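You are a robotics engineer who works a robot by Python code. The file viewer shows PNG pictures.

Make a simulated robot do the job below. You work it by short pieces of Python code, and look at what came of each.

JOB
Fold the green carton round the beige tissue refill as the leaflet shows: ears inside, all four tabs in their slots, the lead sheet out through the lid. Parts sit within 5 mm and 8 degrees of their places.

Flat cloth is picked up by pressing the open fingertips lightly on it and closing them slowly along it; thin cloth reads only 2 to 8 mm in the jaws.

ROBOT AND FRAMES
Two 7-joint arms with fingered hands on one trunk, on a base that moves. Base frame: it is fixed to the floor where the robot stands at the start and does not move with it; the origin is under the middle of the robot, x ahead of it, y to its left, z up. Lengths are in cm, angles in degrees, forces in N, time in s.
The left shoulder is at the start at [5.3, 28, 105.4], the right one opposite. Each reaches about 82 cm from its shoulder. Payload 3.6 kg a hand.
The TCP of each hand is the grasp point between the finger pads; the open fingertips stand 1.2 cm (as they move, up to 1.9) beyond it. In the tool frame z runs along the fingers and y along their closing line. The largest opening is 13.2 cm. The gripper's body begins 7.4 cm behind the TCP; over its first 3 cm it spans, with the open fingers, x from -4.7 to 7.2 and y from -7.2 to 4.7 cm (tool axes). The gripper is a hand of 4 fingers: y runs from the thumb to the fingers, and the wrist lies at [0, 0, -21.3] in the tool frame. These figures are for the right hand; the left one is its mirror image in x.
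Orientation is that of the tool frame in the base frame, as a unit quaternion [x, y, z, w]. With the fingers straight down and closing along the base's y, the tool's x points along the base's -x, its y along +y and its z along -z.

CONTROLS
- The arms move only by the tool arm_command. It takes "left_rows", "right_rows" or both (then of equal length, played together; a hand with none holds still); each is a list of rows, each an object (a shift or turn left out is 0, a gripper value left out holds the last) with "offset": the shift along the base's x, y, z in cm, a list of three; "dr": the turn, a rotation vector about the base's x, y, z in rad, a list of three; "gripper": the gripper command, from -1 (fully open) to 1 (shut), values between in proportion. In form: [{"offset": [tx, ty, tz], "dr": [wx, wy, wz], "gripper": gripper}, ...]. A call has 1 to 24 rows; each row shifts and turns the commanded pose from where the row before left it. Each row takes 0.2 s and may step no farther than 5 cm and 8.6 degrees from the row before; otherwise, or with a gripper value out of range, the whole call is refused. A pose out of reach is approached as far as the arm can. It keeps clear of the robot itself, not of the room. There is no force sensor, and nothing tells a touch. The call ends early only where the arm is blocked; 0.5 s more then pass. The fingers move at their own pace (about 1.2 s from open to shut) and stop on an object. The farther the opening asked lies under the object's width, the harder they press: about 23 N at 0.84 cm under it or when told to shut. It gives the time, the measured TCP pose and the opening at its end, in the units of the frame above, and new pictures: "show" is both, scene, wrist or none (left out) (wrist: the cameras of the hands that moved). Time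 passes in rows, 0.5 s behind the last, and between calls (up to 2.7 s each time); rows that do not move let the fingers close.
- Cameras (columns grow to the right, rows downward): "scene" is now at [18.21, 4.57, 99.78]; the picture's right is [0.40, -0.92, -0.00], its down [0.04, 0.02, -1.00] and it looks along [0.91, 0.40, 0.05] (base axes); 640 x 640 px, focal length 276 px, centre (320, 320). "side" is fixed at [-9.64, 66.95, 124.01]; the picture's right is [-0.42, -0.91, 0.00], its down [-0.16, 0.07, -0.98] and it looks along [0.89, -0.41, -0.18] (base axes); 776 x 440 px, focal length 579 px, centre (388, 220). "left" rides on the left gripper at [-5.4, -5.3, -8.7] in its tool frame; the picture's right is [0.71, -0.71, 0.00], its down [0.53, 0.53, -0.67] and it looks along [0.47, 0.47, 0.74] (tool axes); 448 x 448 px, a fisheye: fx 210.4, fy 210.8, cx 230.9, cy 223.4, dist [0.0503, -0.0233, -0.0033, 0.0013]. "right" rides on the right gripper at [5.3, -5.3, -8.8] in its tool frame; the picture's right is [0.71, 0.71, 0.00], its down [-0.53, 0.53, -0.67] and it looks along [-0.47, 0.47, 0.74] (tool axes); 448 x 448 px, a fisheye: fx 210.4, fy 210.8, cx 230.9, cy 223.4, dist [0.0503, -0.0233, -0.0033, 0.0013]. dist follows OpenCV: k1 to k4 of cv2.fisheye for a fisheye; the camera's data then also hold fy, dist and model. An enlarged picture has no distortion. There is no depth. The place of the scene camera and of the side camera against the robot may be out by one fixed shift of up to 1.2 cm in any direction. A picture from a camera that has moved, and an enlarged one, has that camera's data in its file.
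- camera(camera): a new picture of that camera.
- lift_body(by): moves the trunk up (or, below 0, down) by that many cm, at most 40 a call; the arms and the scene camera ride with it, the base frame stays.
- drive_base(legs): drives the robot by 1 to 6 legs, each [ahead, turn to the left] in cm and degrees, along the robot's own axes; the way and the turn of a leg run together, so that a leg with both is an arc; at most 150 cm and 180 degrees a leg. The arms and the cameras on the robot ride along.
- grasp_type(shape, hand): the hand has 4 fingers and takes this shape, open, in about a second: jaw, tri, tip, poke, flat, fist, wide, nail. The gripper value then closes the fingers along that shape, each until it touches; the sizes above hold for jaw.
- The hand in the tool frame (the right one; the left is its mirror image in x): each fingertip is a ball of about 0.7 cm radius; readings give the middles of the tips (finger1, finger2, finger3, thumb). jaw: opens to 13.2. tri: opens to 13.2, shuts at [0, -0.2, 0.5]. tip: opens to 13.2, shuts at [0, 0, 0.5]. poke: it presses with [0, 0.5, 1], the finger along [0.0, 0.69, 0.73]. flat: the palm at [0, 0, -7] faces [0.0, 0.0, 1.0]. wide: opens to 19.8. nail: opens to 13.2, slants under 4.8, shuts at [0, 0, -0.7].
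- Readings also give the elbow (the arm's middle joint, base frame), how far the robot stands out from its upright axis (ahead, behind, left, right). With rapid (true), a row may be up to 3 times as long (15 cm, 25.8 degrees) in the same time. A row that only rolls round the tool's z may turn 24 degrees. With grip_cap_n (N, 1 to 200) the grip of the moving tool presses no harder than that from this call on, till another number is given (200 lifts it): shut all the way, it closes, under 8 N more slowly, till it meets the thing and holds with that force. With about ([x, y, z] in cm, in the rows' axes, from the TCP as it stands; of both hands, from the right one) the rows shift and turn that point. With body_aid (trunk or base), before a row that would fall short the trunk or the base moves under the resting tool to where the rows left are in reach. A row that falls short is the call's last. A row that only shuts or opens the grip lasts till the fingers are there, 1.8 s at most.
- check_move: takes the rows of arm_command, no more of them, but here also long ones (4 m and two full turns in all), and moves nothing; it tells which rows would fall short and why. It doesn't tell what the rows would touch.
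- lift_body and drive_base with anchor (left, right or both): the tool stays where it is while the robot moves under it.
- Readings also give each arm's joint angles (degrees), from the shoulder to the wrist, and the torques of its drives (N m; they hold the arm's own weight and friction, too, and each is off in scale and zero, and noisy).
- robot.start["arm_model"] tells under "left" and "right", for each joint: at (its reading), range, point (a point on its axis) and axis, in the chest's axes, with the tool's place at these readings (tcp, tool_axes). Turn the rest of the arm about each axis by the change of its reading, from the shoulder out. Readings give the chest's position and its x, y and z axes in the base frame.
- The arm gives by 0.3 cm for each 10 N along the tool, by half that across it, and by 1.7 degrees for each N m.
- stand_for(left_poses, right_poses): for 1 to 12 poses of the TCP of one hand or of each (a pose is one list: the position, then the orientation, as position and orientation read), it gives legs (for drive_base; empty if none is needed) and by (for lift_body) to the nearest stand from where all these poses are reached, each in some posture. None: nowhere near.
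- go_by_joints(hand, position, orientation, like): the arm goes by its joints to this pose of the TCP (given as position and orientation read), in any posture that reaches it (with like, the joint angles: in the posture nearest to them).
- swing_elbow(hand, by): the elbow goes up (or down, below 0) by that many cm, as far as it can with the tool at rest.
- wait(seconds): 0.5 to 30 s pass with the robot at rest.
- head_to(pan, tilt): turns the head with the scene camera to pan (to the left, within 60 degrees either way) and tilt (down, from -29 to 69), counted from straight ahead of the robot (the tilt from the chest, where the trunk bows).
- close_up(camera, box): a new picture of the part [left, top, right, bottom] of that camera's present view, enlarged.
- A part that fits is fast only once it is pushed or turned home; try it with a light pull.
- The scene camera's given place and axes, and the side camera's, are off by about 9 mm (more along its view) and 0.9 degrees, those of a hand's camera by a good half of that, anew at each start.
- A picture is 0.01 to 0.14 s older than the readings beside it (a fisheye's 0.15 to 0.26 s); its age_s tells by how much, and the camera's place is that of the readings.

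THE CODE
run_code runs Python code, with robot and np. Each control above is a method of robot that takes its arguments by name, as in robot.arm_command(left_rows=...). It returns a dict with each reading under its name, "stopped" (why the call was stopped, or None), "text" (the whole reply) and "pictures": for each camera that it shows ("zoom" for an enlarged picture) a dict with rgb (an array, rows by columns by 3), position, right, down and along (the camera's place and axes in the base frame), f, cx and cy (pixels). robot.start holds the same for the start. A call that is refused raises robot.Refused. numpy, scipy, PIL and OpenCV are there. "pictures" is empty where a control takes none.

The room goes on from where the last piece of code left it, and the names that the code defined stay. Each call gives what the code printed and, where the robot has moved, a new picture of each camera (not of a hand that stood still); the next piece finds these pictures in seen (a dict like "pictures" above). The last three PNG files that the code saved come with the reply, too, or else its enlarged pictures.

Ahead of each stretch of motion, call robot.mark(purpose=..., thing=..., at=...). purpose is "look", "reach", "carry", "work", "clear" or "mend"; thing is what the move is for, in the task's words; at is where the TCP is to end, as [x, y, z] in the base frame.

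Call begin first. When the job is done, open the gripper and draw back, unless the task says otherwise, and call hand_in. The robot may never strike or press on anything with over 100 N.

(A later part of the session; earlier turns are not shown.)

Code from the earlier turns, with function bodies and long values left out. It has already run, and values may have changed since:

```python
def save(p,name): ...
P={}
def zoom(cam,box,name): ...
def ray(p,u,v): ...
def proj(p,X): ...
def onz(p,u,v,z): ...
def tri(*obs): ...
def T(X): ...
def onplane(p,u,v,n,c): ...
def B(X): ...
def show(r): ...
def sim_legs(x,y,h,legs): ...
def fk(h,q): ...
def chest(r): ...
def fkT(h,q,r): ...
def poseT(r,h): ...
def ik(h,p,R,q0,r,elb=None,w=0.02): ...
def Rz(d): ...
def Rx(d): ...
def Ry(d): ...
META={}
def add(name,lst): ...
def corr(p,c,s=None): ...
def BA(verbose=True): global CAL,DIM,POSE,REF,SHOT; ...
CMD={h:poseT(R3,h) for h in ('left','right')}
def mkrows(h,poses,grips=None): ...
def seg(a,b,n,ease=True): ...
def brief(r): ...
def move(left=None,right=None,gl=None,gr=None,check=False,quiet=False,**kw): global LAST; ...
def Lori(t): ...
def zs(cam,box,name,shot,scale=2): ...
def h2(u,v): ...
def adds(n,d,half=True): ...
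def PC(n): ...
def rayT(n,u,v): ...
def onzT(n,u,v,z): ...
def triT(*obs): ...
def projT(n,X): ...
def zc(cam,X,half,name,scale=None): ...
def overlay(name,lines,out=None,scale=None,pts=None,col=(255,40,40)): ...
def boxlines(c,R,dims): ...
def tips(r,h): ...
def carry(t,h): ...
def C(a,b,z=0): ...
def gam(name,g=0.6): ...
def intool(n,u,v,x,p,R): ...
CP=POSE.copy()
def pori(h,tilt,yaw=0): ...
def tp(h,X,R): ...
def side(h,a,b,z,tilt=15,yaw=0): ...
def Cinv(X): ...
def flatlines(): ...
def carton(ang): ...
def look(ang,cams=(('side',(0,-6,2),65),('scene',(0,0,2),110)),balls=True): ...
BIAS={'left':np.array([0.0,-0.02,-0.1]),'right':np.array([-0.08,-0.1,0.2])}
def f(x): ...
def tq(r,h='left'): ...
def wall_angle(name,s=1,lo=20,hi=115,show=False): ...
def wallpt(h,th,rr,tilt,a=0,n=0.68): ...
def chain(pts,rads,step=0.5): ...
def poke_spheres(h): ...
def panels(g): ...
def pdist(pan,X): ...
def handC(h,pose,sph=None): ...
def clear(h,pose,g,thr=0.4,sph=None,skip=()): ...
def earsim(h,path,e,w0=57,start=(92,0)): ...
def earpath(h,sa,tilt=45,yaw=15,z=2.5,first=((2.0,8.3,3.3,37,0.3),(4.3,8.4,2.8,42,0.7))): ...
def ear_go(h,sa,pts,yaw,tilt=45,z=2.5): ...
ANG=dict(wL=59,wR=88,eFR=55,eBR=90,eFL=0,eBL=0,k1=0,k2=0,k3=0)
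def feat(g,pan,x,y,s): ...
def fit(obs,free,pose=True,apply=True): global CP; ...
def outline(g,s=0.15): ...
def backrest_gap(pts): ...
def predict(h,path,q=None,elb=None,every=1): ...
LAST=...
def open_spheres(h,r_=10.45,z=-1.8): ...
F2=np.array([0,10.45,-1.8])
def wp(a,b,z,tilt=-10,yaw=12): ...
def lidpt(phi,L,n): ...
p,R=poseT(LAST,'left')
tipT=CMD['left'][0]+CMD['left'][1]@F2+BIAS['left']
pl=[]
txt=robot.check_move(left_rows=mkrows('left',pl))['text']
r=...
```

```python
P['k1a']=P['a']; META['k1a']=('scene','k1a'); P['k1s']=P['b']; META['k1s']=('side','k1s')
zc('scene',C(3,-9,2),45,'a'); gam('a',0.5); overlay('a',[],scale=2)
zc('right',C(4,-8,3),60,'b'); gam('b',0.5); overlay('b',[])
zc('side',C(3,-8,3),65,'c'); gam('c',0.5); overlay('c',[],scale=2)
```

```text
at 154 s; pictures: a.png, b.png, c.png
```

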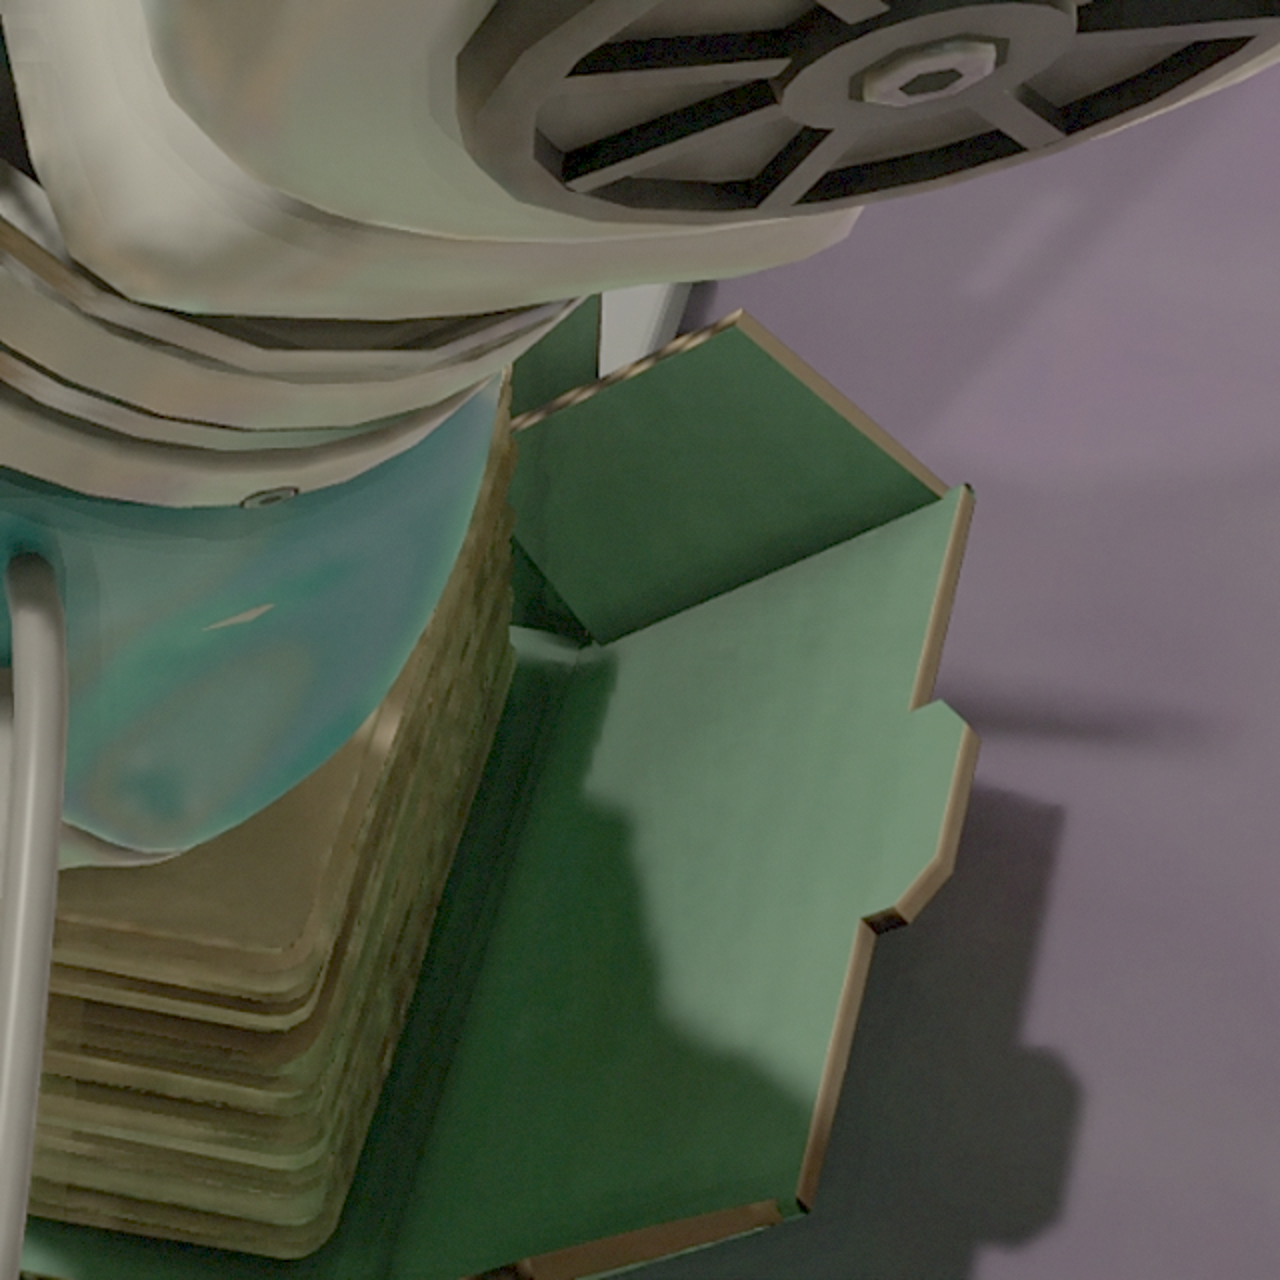

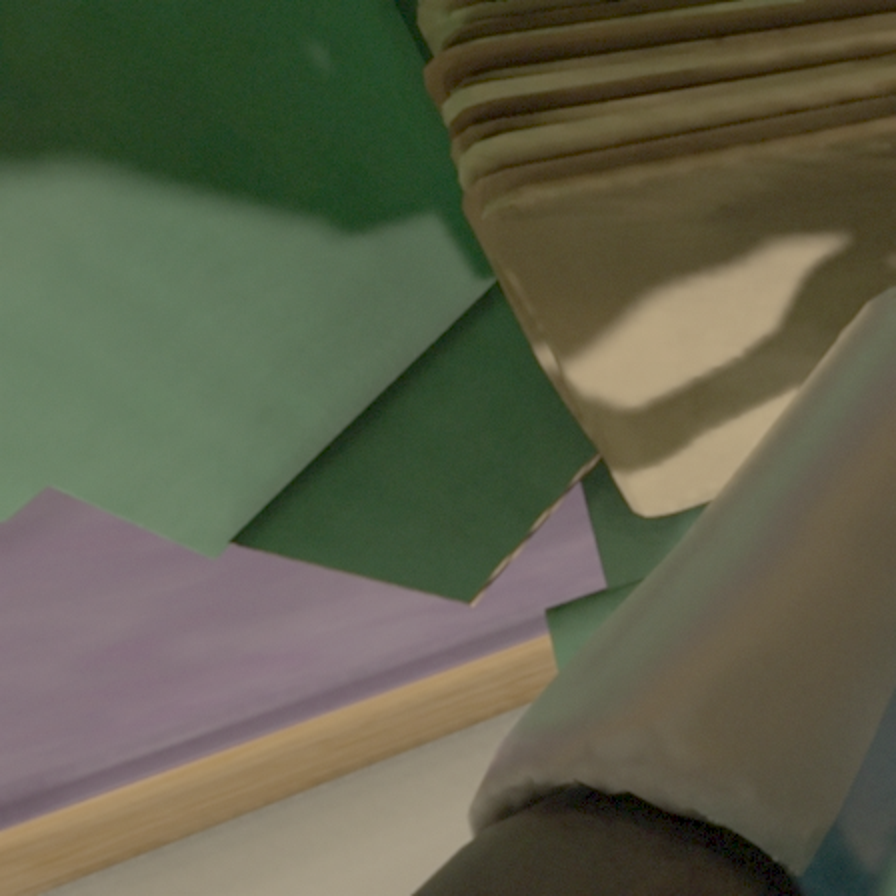

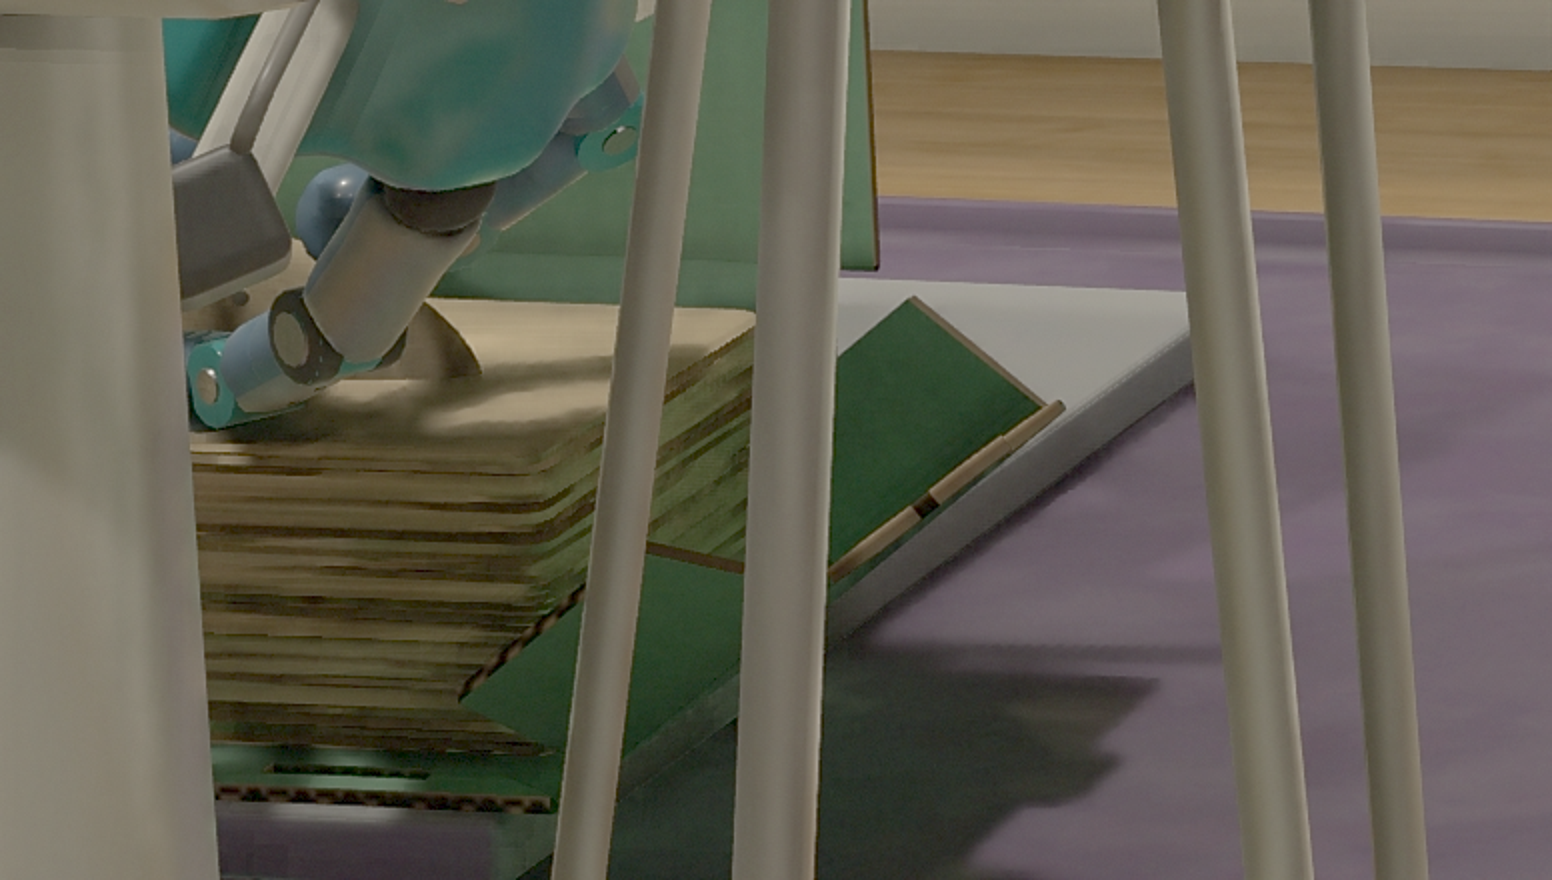

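```python
ANG.update(k1=84,k2=4,wR=38,eBR=85,wL=50,eBL=85)
n='k1a'
fit([(n,'flap',5.39,7.62,0.15,448,138),(n,'lid',10.47,8.42,0.15,499,400),(n,'lid',-0.05,8.42,0.15,619,772),(n,'base',-4.95,5.36,0,612,1173),(n,'base',-4.95,2.67,0,704,1189),(n,'wL',-4.86,5.38,0.15,362,1047),
 ('a','wR',4.86,5.38,0.15,961,486),('a','wR',-4.86,5.38,0.15,797,1199),('a','eBR',3,4.5,0.15,735,321),('c','lid',-0.05,-8.42,0.15,437,134),('c','eBR',3,4.5,0.15,455,150),('c','base',-4.95,-2.67,0,136,383)],['k1','k2','wR','eBR','wL'])
print(Cinv(CMD['left'][0]+CMD['left'][1]@F2+BIAS['left']))
pl=[wp(5.6,7.2,6.55,-10,0),wp(5.1,7.2,6.5,-10,0)]; pl+=[pl[-1]]*10
r=move(pl,None); print(Cinv(tips(r,'left')[1])); tq(r); tq(r,'right')
g=dict(ANG,k1=91,k2=15)
zc('scene',C(4,5,11),120,'a'); gam('a'); overlay('a',outline(g),pts=[(t,0.7) for t in tips(r,'left')],scale=2)
zc('side',C(3,-8,3),65,'c'); gam('c',0.5); overlay('c',outline(g))
```

```text
pose [ 60.87 107.57  87.8    0.35] {'k1': 84.2, 'k2': 5.5, 'wR': 38.6, 'eBR': 84.0, 'wL': 42.7} res [0.4 0.3 1.1 1.1 1.  0.  1.7 0.2 2.2 2.8 0.5 0.5]
[6.03 7.43 6.58]
t 156.5 stopped None chest z 134.85
left [ 66.23 125.29  94.47] err [ 0.34 -0.17  0.1 ] [ 0.21 -0.1   0.82] w 19.63 elbow [ 49.6  134.69 135.34] j [81.5, 47.5, -115.7, 83.7, -90.2, 53.5, 143.4]
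right [ 58.3  106.98  93.84] err [0.3  0.   0.89] [ 0.48 -0.17  0.08] w 0.0 elbow [ 52.37  71.23 125.53] j [75.0, 5.0, -102.5, 80.6, 38.6, -38.8, 63.9]
[5.58 7.02 6.61]
  t 156.5 left tip [ 5.33 27.64 10.43] torques [13.12, 3.0, 3.23, 1.03, 0.35, 0.17, -0.25]
  t 156.5 right tip [-2.55 -0.41  5.71] torques [6.1, 0.35, 1.38, 0.35, 1.13, -0.32, 0.07]
at 156 s; pictures: scene, left, side, a.png, c.png
```

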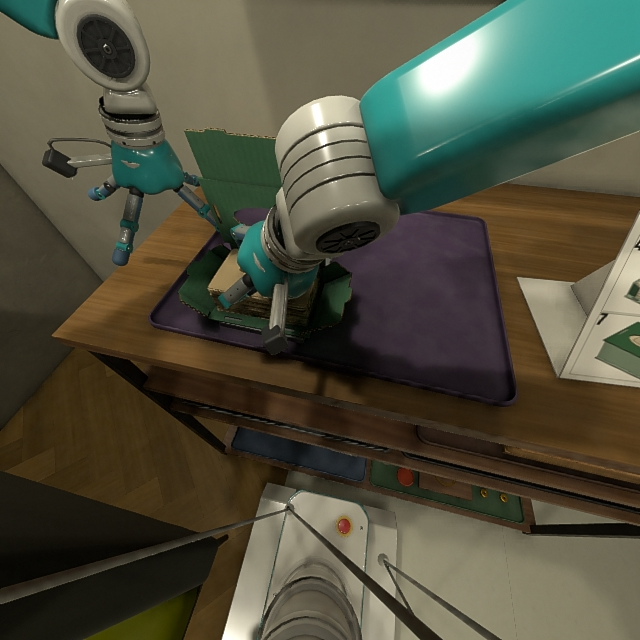

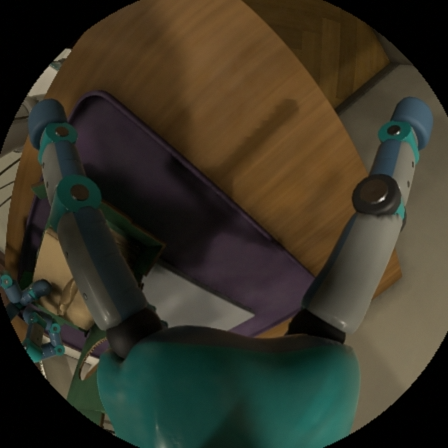

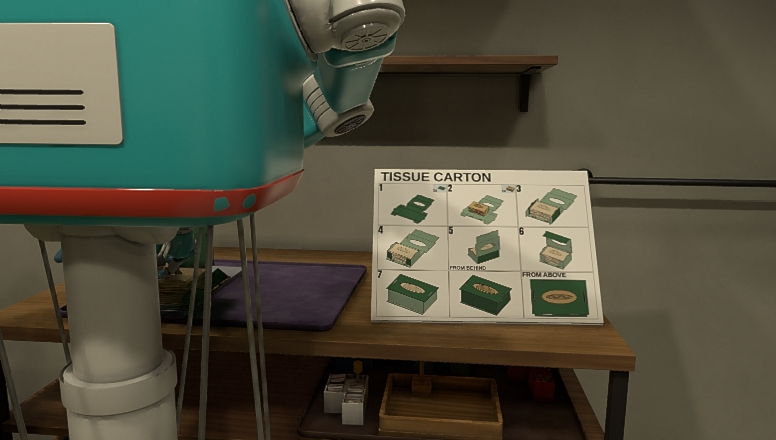

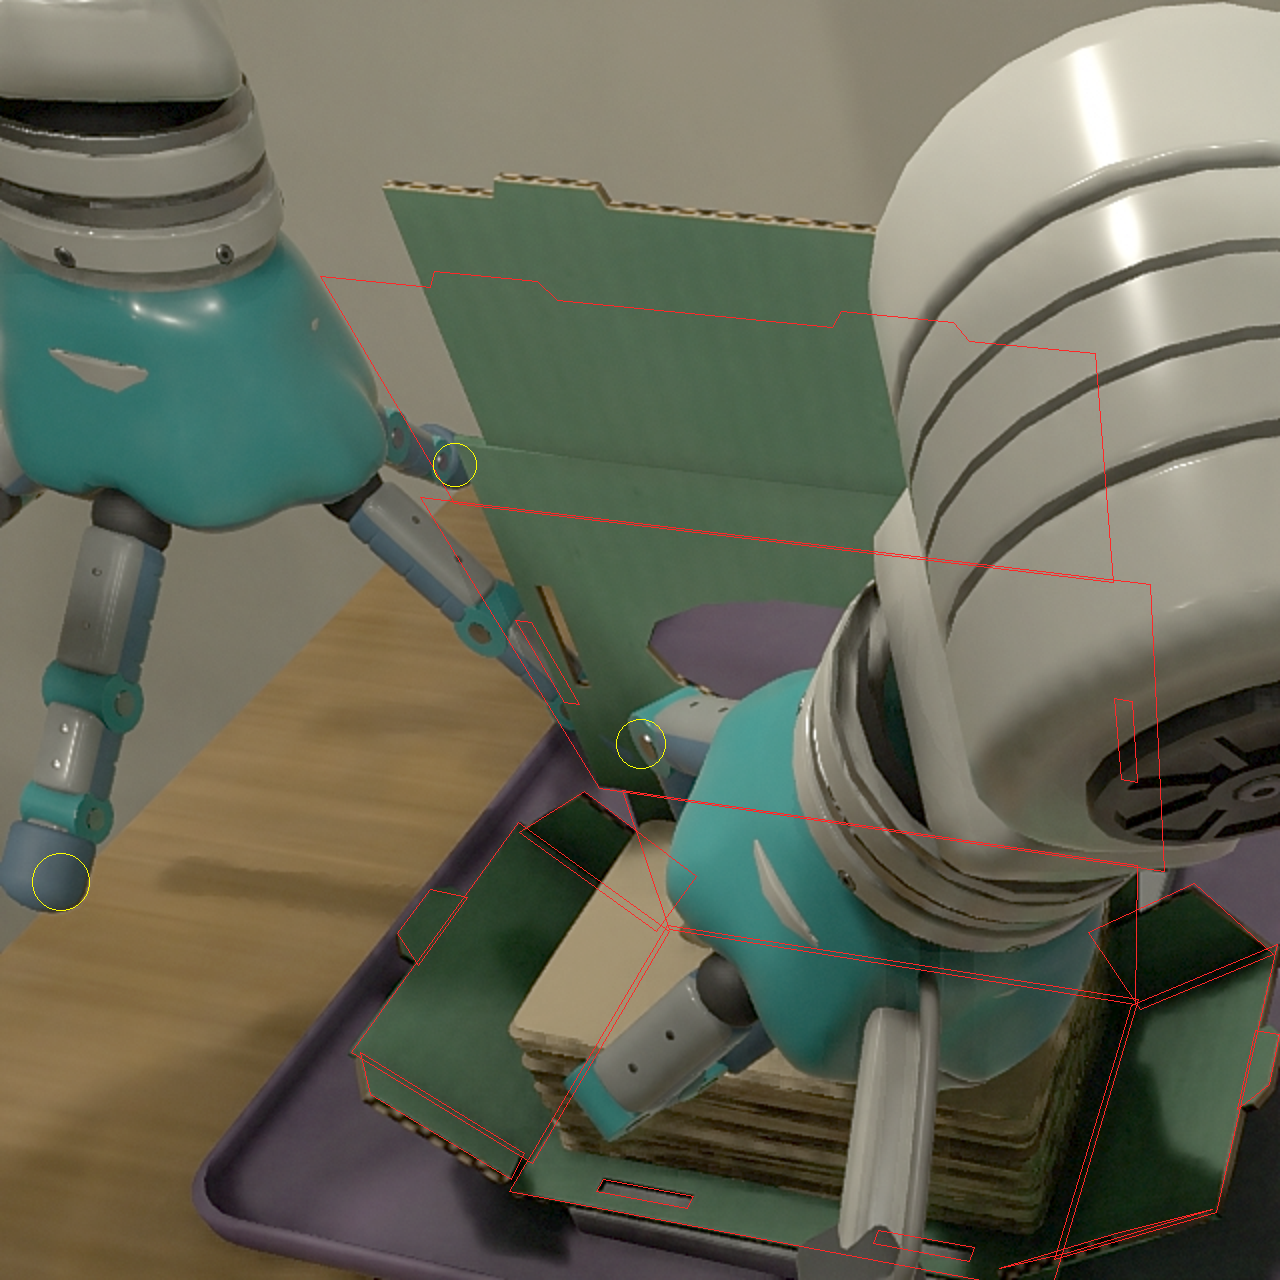

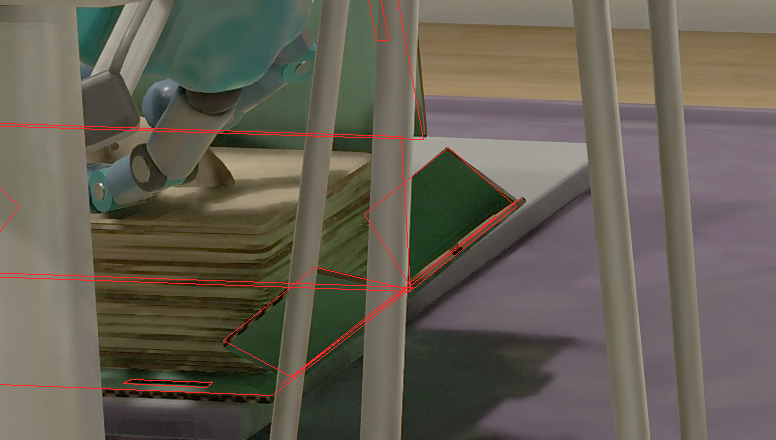

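```python
def ztip(r_): return 0.5 if r_<=7.3 else min(0.5,-7.9+np.sqrt(9.1**2-(r_-3.7)**2))
def gval(r_): return float(np.clip(1-(2*r_-1.4)/9.9,-1,1))
def wori(tilt,elev):
    # tilt about the carton's a axis, finger2 pointing at elevation elev (90 = top, 0 = toward the back)
    return pori('left',tilt,0)@Rz(elev-90)
def wpose(X,tilt,elev,r_):
    R=wori(tilt,elev); return (C(*X)-R@np.array([0,r_,ztip(r_)])-BIAS['left'],R)
print(Rz(-CP[3])@wori(90,50))
N=15; pl=[]; gl=[]; RS=[]
for i in range(1,N+1):
    t=i/N; r_=10.45+(3.5-10.45)*min(1,t/0.75); tilt=-10+72*t; el=90-40*np.clip((t-0.5)/0.5,0,1)
    z_=6.5+11.8*t; a_=np.interp(z_,[6.5,7.3,10,14,18.3],[5.4,6.1,6.8,7.5,8.3]); b_=np.interp(t,[0,0.15,1],[7.2,6.3,5.9])
    pl.append(wpose((a_,b_,z_),tilt,el,r_)); gl.append(gval(r_)); RS.append(r_)
for i in range(0,N,2):
    X,rad,Nn=handC('left',pl[i],open_spheres('left',RS[i],ztip(RS[i]))); XR,rR,_=handC('right',CMD['right']); d=(np.linalg.norm(X[:,None]-XR[None],axis=2)-rad[:,None]-rR[None]).min()
    k1=np.interp(i,[0,4,14],[88,82,74]); k2=np.interp(i,[0,4,14],[4,7,13])
    print(i,round(d,1),clear('left',pl[i],dict(ANG,k1=k1,k2=k2),0.7,open_spheres('left',RS[i],ztip(RS[i]))))
q=predict('left',pl,every=4)
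# the later wrench turn
pw=[wpose((8.0,6.2,17.6),75,60,1.95),wpose((6.0,6.2,18.2),75,100,1.95),wpose((2.5,6.2,15.4),75,168,1.95)]
predict('left',pw,q)
move(pl,None,gl=gl,check=True)
```

```text
[[ 0.77  0.64  0.  ]
 [ 0.   -0.   -1.  ]
 [-0.64  0.77 -0.  ]]
0 8.5 {'f2-lid': -0.23}
2 8.1 {'f2-lid': -0.14}
4 8.0 {'f2-lid': -0.2, 'f2-flap': 0.38}
6 8.1 {'f2-lid': -0.15, 'f2-flap': -0.08}
8 7.2 {'f2-lid': -0.09, 'f2-flap': 0.03}
10 6.2 {'f2-lid': -0.04, 'f2-flap': 0.01}
12 6.4 {'f2-lid': 0.64, 'f2-flap': -0.02}
14 7.3 {'fx+-lid': 0.67, 'f2-flap': -0.02}
0 [  80.   48. -113.   82.  -86.   52.  137.] elbow [ 49.26 135.44 134.94] err 0.0 gap 19.8
4 [  74.   54. -101.   80.  -71.   48.  119.] elbow [ 47.   138.66 133.6 ] err 0.0 gap 19.2
8 [ 65.  57. -89.  78. -53.  48. 108.] elbow [ 44.75 140.84 131.  ] err 0.0 gap 18.1
12 [ 57.  58. -80.  75. -34.  53. 112.] elbow [ 42.93 141.97 128.53] err 0.0 gap 16.7
14 [ 54.  58. -76.  72. -25.  57. 115.] elbow [ 42.27 142.07 127.11] err 0.0 gap 15.8
0 [ 48.  50. -68.  59. -19.  69.  97.] elbow [ 42.42 139.67 122.75] err 0.0 gap 13.5
1 [ 43.  50. -59.  62. -26.  69.  61.] elbow [ 41.08 140.24 121.61] err 0.0 gap 12.5
2 [ 35.  47. -47.  66. -38.  70.  -2.] elbow [ 38.48 140.19 118.49] err 0.0 gap 9.6
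every row is in reach
left fingertips at the last pose, as now bent (base frame): [[107.8, 68.9, 110.7], [120.3, 61.1, 112.0], [124.8, 66.4, 98.9], [112.3, 74.4, 97.8]]
at 156 s; pictures: scene, side
```

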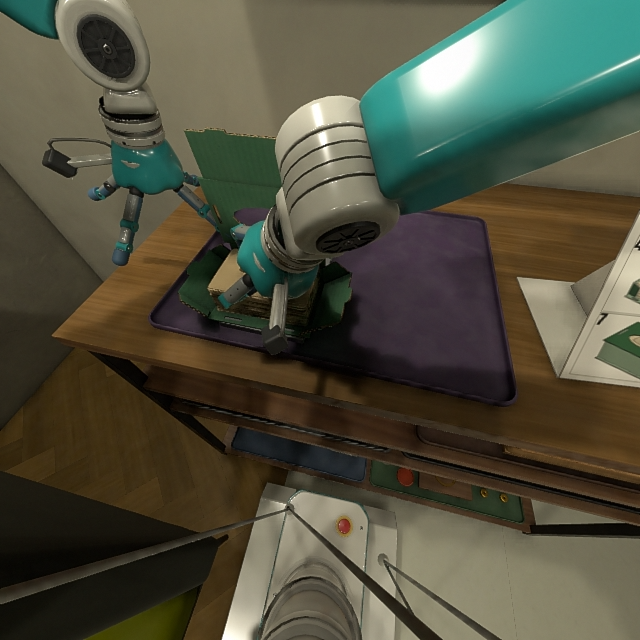

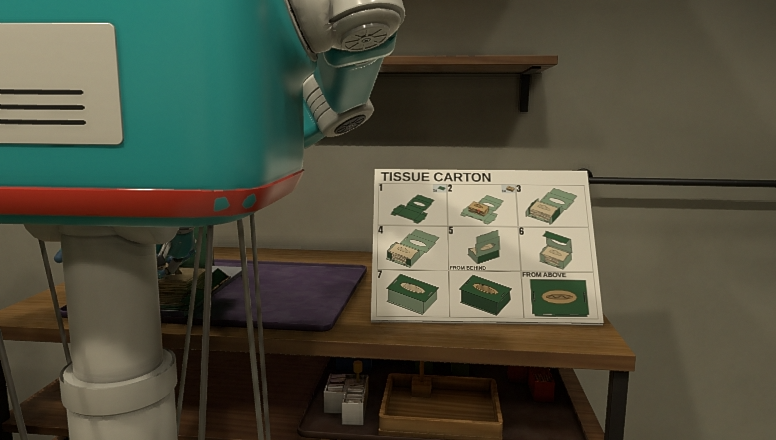

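```python
pl=[]; gl=[]
for i in range(1,N+1):
    t=i/N; r_=10.45+(3.5-10.45)*min(1,t/0.75); tilt=-10+72*t; el=90-40*np.clip((t-0.5)/0.5,0,1)
    z_=6.5+11.8*t; a_=np.interp(z_,[6.5,7.3,10,14,18.3],[5.4,6.2,6.9,7.6,8.3]); b_=np.interp(t,[0,0.15,0.7,1],[7.2,6.6,6.3,5.9])
    pl.append(wpose((a_,b_,z_),tilt,el,r_)); gl.append(gval(r_))
robot.mark(purpose='reach',thing="carton's front flap",at=list(B(pl[-1][0])))
r=move(pl,None,gl=gl); print(r['left_fingertips']); print([Cinv(t) for t in tips(r,'left')]); tq(r)
g=dict(ANG,k1=74,k2=13,k3=2)
zc('scene',C(4,5,11),120,'a'); gam('a'); overlay('a',outline(g),pts=[(t,0.7) for t in tips(r,'left')],scale=2)
zc('left',C(7,7,14),110,'b'); gam('b'); overlay('b',outline(g),pts=[(t,0.7) for t in tips(r,'left')])
zc('side',C(3,-8,3),65,'c'); gam('c',0.5); overlay('c',outline(g))
```

```text
t 160.0 stopped None chest z 134.85
left [ 66.87 115.12 104.1 ] err [-0.03 -0.14  0.1 ] [ 0.02 -0.02 -0.3 ] w 9.64 elbow [ 42.25 142.37 127.54] j [54.2, 57.9, -76.7, 72.9, -24.3, 57.0, 115.1]
right [ 58.27 106.99  93.83] err [0.28 0.01 0.88] [ 0.48 -0.17  0.08] w 0.0 elbow [ 51.8   71.52 125.42] j [75.0, 5.0, -102.5, 80.5, 38.6, -38.8, 63.9]
[[-10.34, 0.04, -1.69], [-0.03, 3.5, 0.57], [3.51, 0.04, 0.49], [-0.02, -4.15, 0.51]]
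[array([-1.86,  5.9 , 22.99]), array([ 8.27,  5.72, 18.42]), array([ 8.77,  8.11, 14.11]), array([ 3.37,  8.56, 13.27])]
  t 160.0 left tip [ 3.37  8.56 13.27] torques [12.0, 6.01, 4.59, 0.73, 0.57, 0.39, 0.05]
at 161 s; pictures: scene, left, side, a.png, b.png, c.png
```

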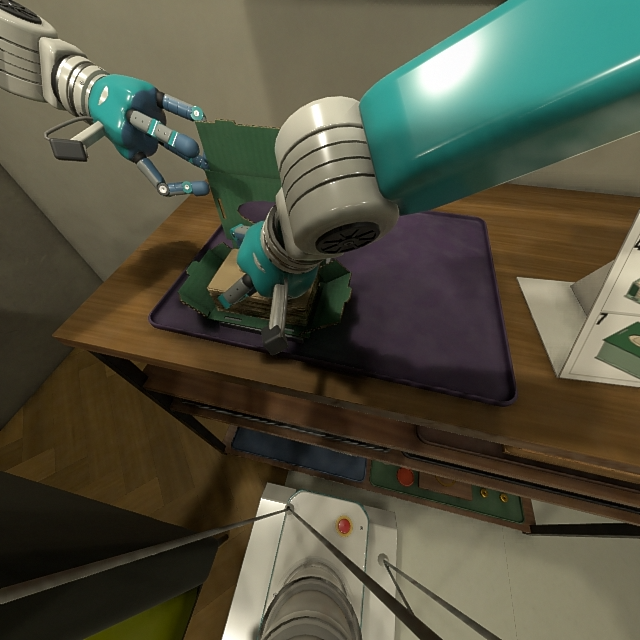

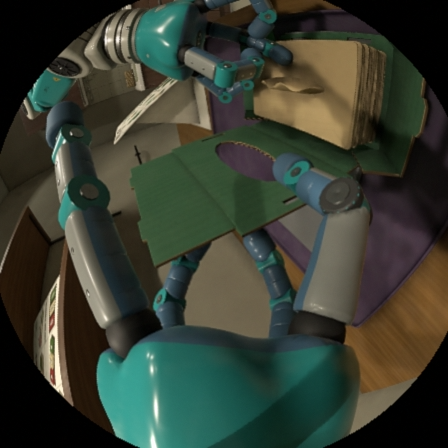

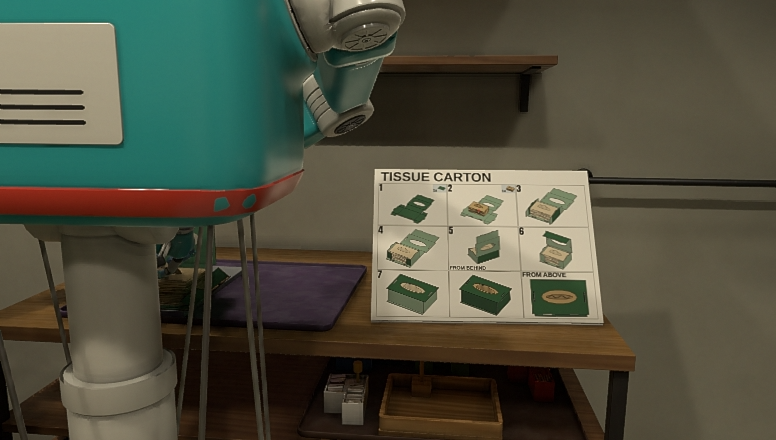

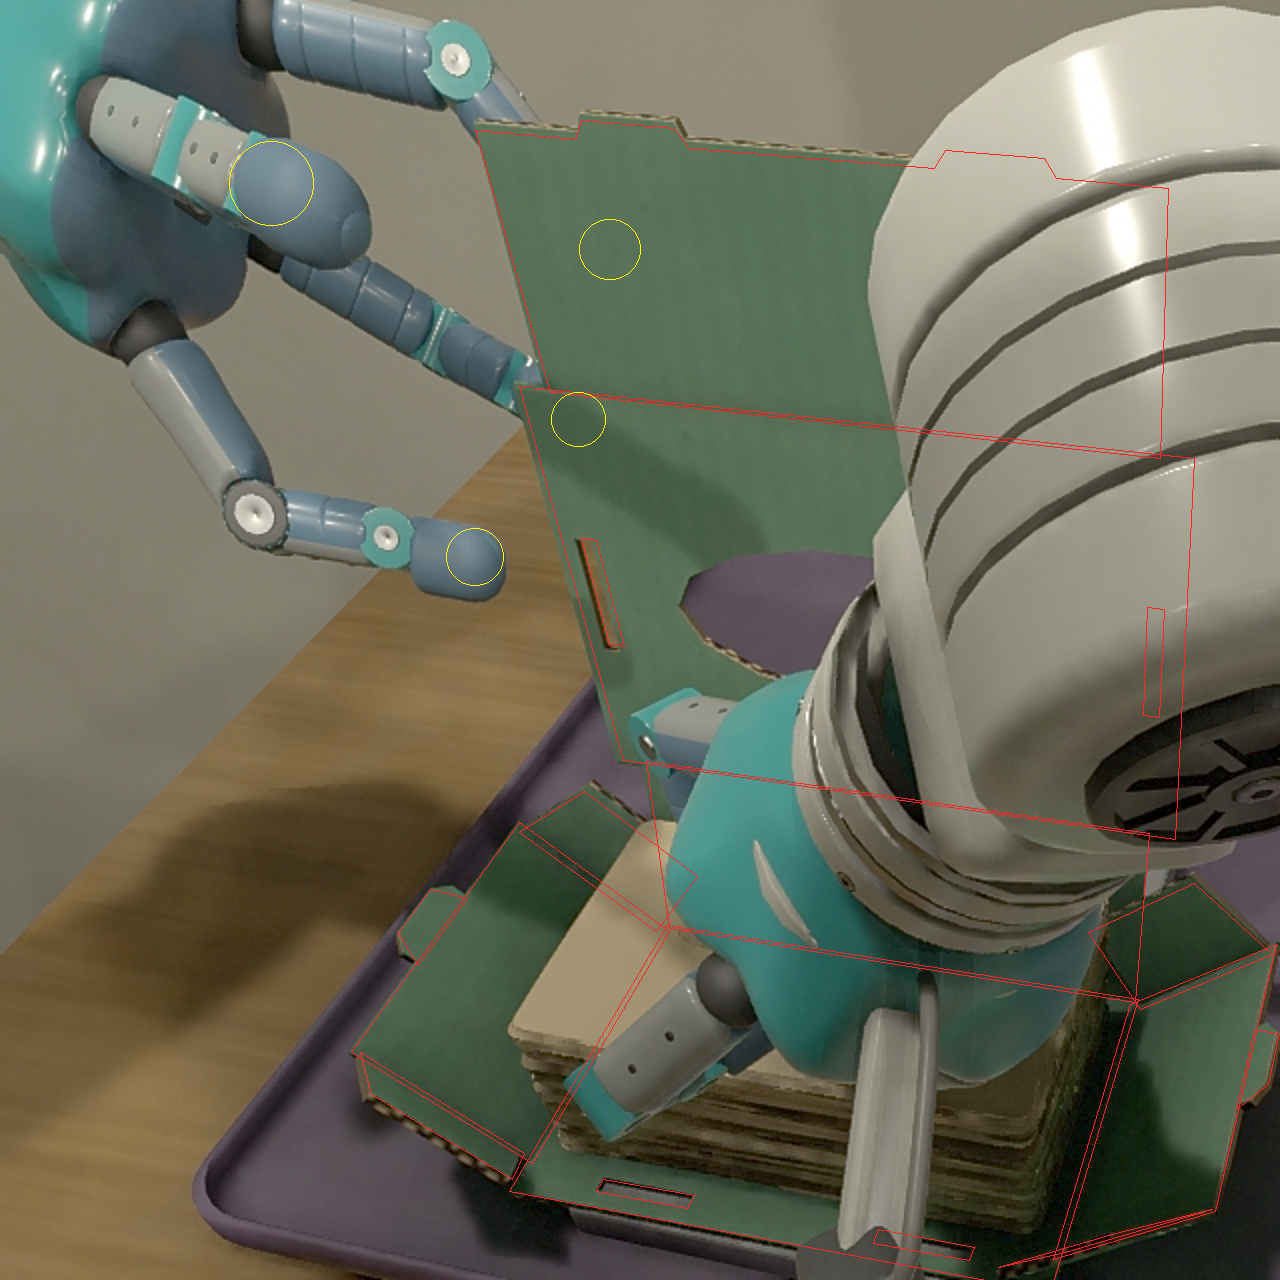

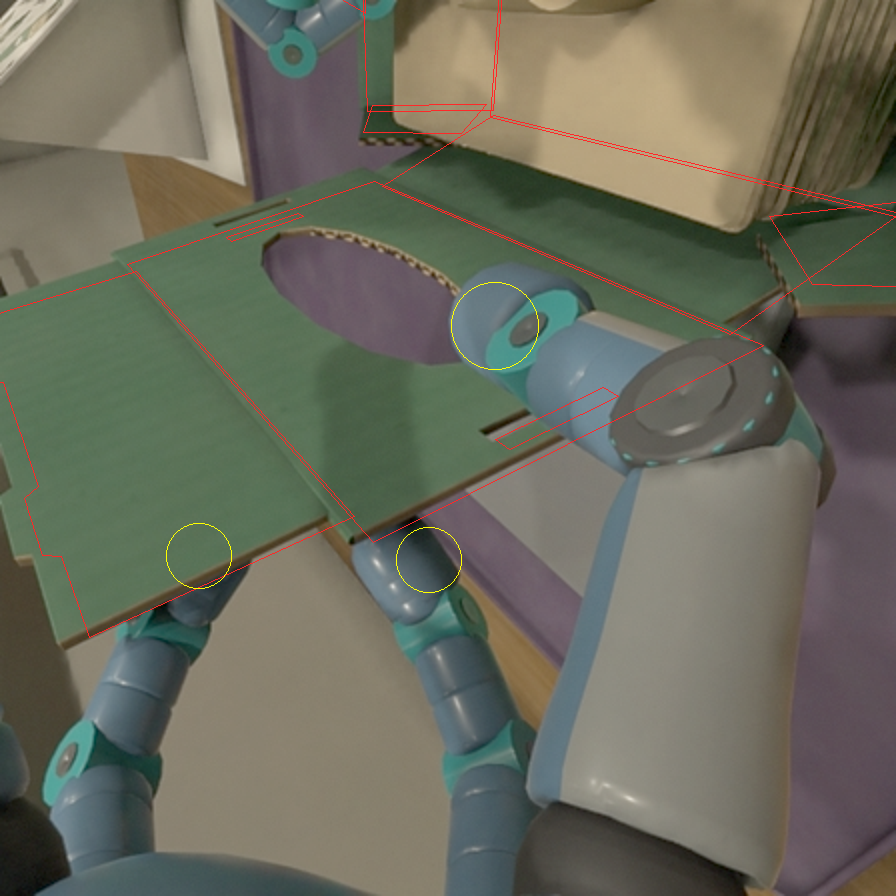

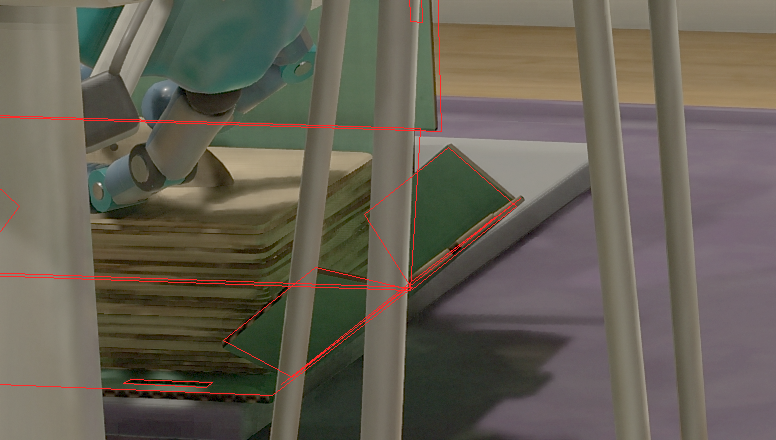

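```python
import inspect
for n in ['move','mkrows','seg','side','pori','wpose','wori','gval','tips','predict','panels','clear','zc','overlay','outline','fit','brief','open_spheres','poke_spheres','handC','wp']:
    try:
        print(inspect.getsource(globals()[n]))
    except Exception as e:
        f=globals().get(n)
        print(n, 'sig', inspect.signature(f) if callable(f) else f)
print(ANG, CP)
print(LAST['text'][:3000])
```

```text
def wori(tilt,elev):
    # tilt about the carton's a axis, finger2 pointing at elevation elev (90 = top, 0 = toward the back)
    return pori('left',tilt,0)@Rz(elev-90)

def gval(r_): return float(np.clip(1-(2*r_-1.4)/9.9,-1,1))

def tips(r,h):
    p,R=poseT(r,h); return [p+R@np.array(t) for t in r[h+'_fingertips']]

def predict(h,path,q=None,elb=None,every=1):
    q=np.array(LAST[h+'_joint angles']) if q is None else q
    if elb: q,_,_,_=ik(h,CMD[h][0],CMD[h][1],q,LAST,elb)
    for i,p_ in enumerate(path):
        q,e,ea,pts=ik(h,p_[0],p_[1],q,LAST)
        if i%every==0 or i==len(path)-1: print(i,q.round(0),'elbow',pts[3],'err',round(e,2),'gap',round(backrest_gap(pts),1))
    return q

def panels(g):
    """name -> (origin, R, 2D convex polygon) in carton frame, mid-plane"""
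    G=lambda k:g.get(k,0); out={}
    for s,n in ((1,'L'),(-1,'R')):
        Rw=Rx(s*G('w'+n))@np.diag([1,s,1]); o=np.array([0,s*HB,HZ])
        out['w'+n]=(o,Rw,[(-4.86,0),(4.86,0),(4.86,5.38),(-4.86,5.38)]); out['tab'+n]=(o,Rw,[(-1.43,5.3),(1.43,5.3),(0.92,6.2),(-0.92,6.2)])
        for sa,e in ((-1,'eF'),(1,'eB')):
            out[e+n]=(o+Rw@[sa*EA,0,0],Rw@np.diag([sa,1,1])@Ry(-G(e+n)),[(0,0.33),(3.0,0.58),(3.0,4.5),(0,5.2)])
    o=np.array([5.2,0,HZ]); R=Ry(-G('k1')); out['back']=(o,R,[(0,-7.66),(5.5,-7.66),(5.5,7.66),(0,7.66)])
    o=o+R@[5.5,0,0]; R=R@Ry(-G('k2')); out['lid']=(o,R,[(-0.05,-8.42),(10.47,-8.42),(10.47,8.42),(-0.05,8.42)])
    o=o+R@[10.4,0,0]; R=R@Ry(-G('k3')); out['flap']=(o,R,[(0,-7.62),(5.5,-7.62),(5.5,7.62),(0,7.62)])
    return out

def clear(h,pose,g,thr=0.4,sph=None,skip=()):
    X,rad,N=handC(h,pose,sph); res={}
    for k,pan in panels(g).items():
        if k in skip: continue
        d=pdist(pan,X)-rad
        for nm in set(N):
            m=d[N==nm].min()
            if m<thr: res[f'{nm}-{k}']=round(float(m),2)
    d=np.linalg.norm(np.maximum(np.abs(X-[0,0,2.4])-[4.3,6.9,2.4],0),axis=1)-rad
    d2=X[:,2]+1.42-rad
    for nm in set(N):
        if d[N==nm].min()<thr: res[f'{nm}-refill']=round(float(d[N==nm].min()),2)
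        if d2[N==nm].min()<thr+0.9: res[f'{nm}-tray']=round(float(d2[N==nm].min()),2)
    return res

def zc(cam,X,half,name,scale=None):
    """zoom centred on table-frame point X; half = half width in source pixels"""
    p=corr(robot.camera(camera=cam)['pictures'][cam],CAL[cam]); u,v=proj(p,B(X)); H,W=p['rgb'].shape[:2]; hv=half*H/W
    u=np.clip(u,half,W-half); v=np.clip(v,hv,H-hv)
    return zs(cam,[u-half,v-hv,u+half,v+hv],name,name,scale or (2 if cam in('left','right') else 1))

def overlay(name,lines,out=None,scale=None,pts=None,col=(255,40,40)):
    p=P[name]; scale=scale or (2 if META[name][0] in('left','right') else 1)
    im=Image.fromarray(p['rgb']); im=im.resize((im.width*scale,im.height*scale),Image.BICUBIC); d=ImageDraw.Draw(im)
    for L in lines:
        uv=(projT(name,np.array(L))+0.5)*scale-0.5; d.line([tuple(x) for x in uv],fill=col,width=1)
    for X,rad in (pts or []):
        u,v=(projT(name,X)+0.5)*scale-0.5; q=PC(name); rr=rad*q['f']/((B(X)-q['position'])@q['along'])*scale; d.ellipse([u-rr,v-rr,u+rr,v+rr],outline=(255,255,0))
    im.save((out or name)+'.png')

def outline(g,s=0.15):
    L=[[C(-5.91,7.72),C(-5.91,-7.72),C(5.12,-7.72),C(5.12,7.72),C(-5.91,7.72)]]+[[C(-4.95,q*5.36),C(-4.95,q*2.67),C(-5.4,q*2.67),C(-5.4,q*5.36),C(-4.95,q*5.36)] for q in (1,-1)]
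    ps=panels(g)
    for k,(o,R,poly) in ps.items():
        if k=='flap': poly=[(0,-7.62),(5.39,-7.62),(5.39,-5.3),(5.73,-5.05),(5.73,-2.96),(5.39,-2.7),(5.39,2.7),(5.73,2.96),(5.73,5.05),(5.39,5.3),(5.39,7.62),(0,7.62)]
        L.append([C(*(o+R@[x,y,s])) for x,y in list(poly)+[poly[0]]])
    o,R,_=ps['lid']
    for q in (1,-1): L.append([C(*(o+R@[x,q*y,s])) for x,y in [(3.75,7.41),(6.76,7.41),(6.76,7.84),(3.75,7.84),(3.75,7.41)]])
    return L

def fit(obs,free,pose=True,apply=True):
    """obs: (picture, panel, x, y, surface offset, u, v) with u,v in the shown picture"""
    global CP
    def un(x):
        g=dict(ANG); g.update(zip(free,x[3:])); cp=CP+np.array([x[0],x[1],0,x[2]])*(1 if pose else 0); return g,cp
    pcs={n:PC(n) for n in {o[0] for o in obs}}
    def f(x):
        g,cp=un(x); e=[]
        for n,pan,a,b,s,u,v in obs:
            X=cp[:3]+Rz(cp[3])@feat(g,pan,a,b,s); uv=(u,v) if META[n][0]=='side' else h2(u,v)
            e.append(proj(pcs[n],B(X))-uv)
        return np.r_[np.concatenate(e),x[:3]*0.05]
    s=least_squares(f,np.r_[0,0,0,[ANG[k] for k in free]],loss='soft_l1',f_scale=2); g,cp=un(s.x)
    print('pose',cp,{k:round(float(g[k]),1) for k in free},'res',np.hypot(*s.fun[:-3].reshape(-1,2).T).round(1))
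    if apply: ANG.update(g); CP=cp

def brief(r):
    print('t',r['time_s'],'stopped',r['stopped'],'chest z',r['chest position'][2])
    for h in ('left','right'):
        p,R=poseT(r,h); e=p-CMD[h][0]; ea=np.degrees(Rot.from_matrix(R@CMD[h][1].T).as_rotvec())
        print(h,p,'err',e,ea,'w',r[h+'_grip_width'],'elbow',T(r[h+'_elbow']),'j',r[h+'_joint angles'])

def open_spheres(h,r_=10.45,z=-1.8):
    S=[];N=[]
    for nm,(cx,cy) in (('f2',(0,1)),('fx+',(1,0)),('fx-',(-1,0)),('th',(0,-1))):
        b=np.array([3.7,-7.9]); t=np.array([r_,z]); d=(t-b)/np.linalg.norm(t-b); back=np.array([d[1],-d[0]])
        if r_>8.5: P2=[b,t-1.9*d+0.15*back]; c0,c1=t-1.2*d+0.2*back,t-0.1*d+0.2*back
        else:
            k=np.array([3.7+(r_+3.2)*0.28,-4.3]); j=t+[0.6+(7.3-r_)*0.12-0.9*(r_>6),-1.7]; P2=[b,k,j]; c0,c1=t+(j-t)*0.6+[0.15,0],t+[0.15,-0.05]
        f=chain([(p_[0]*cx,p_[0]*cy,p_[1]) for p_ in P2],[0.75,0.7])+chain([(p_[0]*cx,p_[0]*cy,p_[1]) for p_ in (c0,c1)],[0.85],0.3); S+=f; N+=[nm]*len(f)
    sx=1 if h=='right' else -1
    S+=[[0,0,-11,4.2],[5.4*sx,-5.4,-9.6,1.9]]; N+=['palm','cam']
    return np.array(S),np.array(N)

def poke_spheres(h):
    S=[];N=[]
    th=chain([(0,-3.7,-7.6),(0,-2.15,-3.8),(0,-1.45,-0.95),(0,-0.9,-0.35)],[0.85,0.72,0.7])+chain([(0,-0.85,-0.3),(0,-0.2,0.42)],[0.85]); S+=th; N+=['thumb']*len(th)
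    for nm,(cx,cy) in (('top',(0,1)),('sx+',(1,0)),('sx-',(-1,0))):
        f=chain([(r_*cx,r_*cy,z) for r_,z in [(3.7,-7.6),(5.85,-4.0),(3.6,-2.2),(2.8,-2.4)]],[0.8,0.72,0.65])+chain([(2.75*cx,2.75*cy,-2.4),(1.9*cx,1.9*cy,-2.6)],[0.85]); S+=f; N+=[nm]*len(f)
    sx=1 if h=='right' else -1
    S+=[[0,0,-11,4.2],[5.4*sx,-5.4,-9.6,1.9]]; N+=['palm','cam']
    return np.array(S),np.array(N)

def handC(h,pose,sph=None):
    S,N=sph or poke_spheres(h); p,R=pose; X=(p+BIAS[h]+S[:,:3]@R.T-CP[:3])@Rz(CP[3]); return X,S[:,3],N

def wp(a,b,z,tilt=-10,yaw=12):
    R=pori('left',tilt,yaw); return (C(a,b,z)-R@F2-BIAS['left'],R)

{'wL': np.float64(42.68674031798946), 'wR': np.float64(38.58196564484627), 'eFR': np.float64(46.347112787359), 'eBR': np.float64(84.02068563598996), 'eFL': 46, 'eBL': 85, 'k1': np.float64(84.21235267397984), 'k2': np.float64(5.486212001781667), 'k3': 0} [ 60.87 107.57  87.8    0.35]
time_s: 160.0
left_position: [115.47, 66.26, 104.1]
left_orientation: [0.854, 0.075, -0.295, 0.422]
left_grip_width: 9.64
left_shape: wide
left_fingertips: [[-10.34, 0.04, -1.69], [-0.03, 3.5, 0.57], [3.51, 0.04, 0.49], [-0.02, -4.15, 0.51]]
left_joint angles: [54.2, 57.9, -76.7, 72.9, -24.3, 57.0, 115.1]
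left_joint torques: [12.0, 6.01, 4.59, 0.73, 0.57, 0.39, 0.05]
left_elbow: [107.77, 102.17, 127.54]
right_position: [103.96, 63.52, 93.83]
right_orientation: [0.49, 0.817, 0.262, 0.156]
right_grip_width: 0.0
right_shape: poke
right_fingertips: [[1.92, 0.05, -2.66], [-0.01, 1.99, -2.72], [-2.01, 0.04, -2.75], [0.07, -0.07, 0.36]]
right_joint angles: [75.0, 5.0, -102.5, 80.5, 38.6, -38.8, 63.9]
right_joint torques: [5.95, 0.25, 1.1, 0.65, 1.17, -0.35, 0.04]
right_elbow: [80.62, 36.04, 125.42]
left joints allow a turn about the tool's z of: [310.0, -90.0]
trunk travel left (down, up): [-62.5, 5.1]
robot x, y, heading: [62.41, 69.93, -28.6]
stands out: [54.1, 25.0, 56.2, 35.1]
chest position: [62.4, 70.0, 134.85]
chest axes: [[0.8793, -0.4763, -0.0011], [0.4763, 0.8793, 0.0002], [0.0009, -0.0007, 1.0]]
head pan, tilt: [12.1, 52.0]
at 161 s; pictures: none, as the robot has not moved
```

```python
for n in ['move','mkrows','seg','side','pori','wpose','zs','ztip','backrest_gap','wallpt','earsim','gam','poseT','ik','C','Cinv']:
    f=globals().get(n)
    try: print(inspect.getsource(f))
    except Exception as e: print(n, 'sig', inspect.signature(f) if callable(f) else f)
r=robot.camera(camera='left'); print(r['left_fingertips'], r['time_s'])
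print([np.round(Cinv(t),2) for t in tips(r,'left')])
zc('scene',C(3,0,9),95,'s1'); zc('left',C(6,3,15),200,'l1'); zc('side',C(2,0,7),110,'d1')
```

```text
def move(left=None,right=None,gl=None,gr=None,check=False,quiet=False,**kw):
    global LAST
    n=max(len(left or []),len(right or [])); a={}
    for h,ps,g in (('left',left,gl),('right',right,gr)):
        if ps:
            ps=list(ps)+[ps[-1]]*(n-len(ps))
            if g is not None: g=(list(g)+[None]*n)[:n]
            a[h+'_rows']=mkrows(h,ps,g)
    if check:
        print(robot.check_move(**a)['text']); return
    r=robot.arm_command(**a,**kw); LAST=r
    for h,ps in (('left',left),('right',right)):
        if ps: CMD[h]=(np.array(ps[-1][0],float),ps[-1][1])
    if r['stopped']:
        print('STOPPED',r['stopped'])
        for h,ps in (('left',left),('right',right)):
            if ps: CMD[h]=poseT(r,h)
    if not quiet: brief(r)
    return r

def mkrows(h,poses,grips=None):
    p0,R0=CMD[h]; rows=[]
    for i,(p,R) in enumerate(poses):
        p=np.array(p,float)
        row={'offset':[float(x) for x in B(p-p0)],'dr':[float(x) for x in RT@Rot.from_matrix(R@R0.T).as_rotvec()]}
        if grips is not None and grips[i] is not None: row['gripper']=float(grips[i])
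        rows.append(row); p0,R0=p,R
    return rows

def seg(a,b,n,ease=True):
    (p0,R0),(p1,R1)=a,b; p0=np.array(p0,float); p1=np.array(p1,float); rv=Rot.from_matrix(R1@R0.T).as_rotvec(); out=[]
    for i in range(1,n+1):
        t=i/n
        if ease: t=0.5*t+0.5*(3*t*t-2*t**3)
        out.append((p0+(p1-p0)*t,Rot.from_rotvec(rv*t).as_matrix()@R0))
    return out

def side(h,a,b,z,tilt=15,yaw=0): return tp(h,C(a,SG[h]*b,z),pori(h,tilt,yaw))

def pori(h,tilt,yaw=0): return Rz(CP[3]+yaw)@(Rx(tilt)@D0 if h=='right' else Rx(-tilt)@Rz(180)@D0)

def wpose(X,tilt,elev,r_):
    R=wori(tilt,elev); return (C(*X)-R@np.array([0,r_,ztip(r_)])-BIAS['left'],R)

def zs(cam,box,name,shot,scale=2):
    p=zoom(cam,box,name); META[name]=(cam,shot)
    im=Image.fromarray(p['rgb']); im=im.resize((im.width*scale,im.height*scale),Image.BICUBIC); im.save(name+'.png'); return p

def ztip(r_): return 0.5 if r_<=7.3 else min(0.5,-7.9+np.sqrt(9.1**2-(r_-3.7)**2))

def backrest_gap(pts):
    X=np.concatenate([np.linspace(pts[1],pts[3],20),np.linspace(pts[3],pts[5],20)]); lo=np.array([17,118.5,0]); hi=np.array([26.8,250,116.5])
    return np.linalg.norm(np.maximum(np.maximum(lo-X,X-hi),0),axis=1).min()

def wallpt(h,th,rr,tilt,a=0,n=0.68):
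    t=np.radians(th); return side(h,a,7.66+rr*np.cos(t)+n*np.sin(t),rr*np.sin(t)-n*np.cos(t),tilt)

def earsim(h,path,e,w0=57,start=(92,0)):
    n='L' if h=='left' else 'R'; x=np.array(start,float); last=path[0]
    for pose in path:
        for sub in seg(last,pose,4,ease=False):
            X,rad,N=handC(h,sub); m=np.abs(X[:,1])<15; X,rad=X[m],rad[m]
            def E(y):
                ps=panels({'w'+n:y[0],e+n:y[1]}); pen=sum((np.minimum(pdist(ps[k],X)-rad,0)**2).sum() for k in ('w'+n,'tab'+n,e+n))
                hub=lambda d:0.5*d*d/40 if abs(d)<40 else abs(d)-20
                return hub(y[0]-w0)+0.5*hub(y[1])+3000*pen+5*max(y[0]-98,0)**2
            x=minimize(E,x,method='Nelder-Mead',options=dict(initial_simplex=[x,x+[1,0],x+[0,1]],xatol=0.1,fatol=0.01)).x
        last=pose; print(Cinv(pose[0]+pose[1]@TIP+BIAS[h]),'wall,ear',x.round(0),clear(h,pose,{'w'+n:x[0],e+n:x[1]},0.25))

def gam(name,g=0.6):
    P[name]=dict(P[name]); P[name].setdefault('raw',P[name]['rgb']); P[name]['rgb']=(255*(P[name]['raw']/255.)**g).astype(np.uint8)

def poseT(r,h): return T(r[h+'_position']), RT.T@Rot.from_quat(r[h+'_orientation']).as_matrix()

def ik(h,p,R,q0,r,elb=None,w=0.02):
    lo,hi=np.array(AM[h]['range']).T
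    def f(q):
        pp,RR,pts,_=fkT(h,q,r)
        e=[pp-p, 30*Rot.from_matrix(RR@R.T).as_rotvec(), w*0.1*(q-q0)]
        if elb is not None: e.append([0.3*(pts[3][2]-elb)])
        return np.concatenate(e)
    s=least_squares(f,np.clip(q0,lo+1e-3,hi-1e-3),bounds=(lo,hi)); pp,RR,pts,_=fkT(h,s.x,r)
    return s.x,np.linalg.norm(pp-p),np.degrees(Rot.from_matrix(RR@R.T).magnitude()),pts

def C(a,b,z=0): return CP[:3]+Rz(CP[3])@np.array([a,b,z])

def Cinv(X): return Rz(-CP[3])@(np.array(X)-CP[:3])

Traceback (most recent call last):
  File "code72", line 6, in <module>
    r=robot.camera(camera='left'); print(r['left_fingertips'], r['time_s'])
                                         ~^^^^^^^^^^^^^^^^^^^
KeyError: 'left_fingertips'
at 161 s; pictures: none, as the robot has not moved
```

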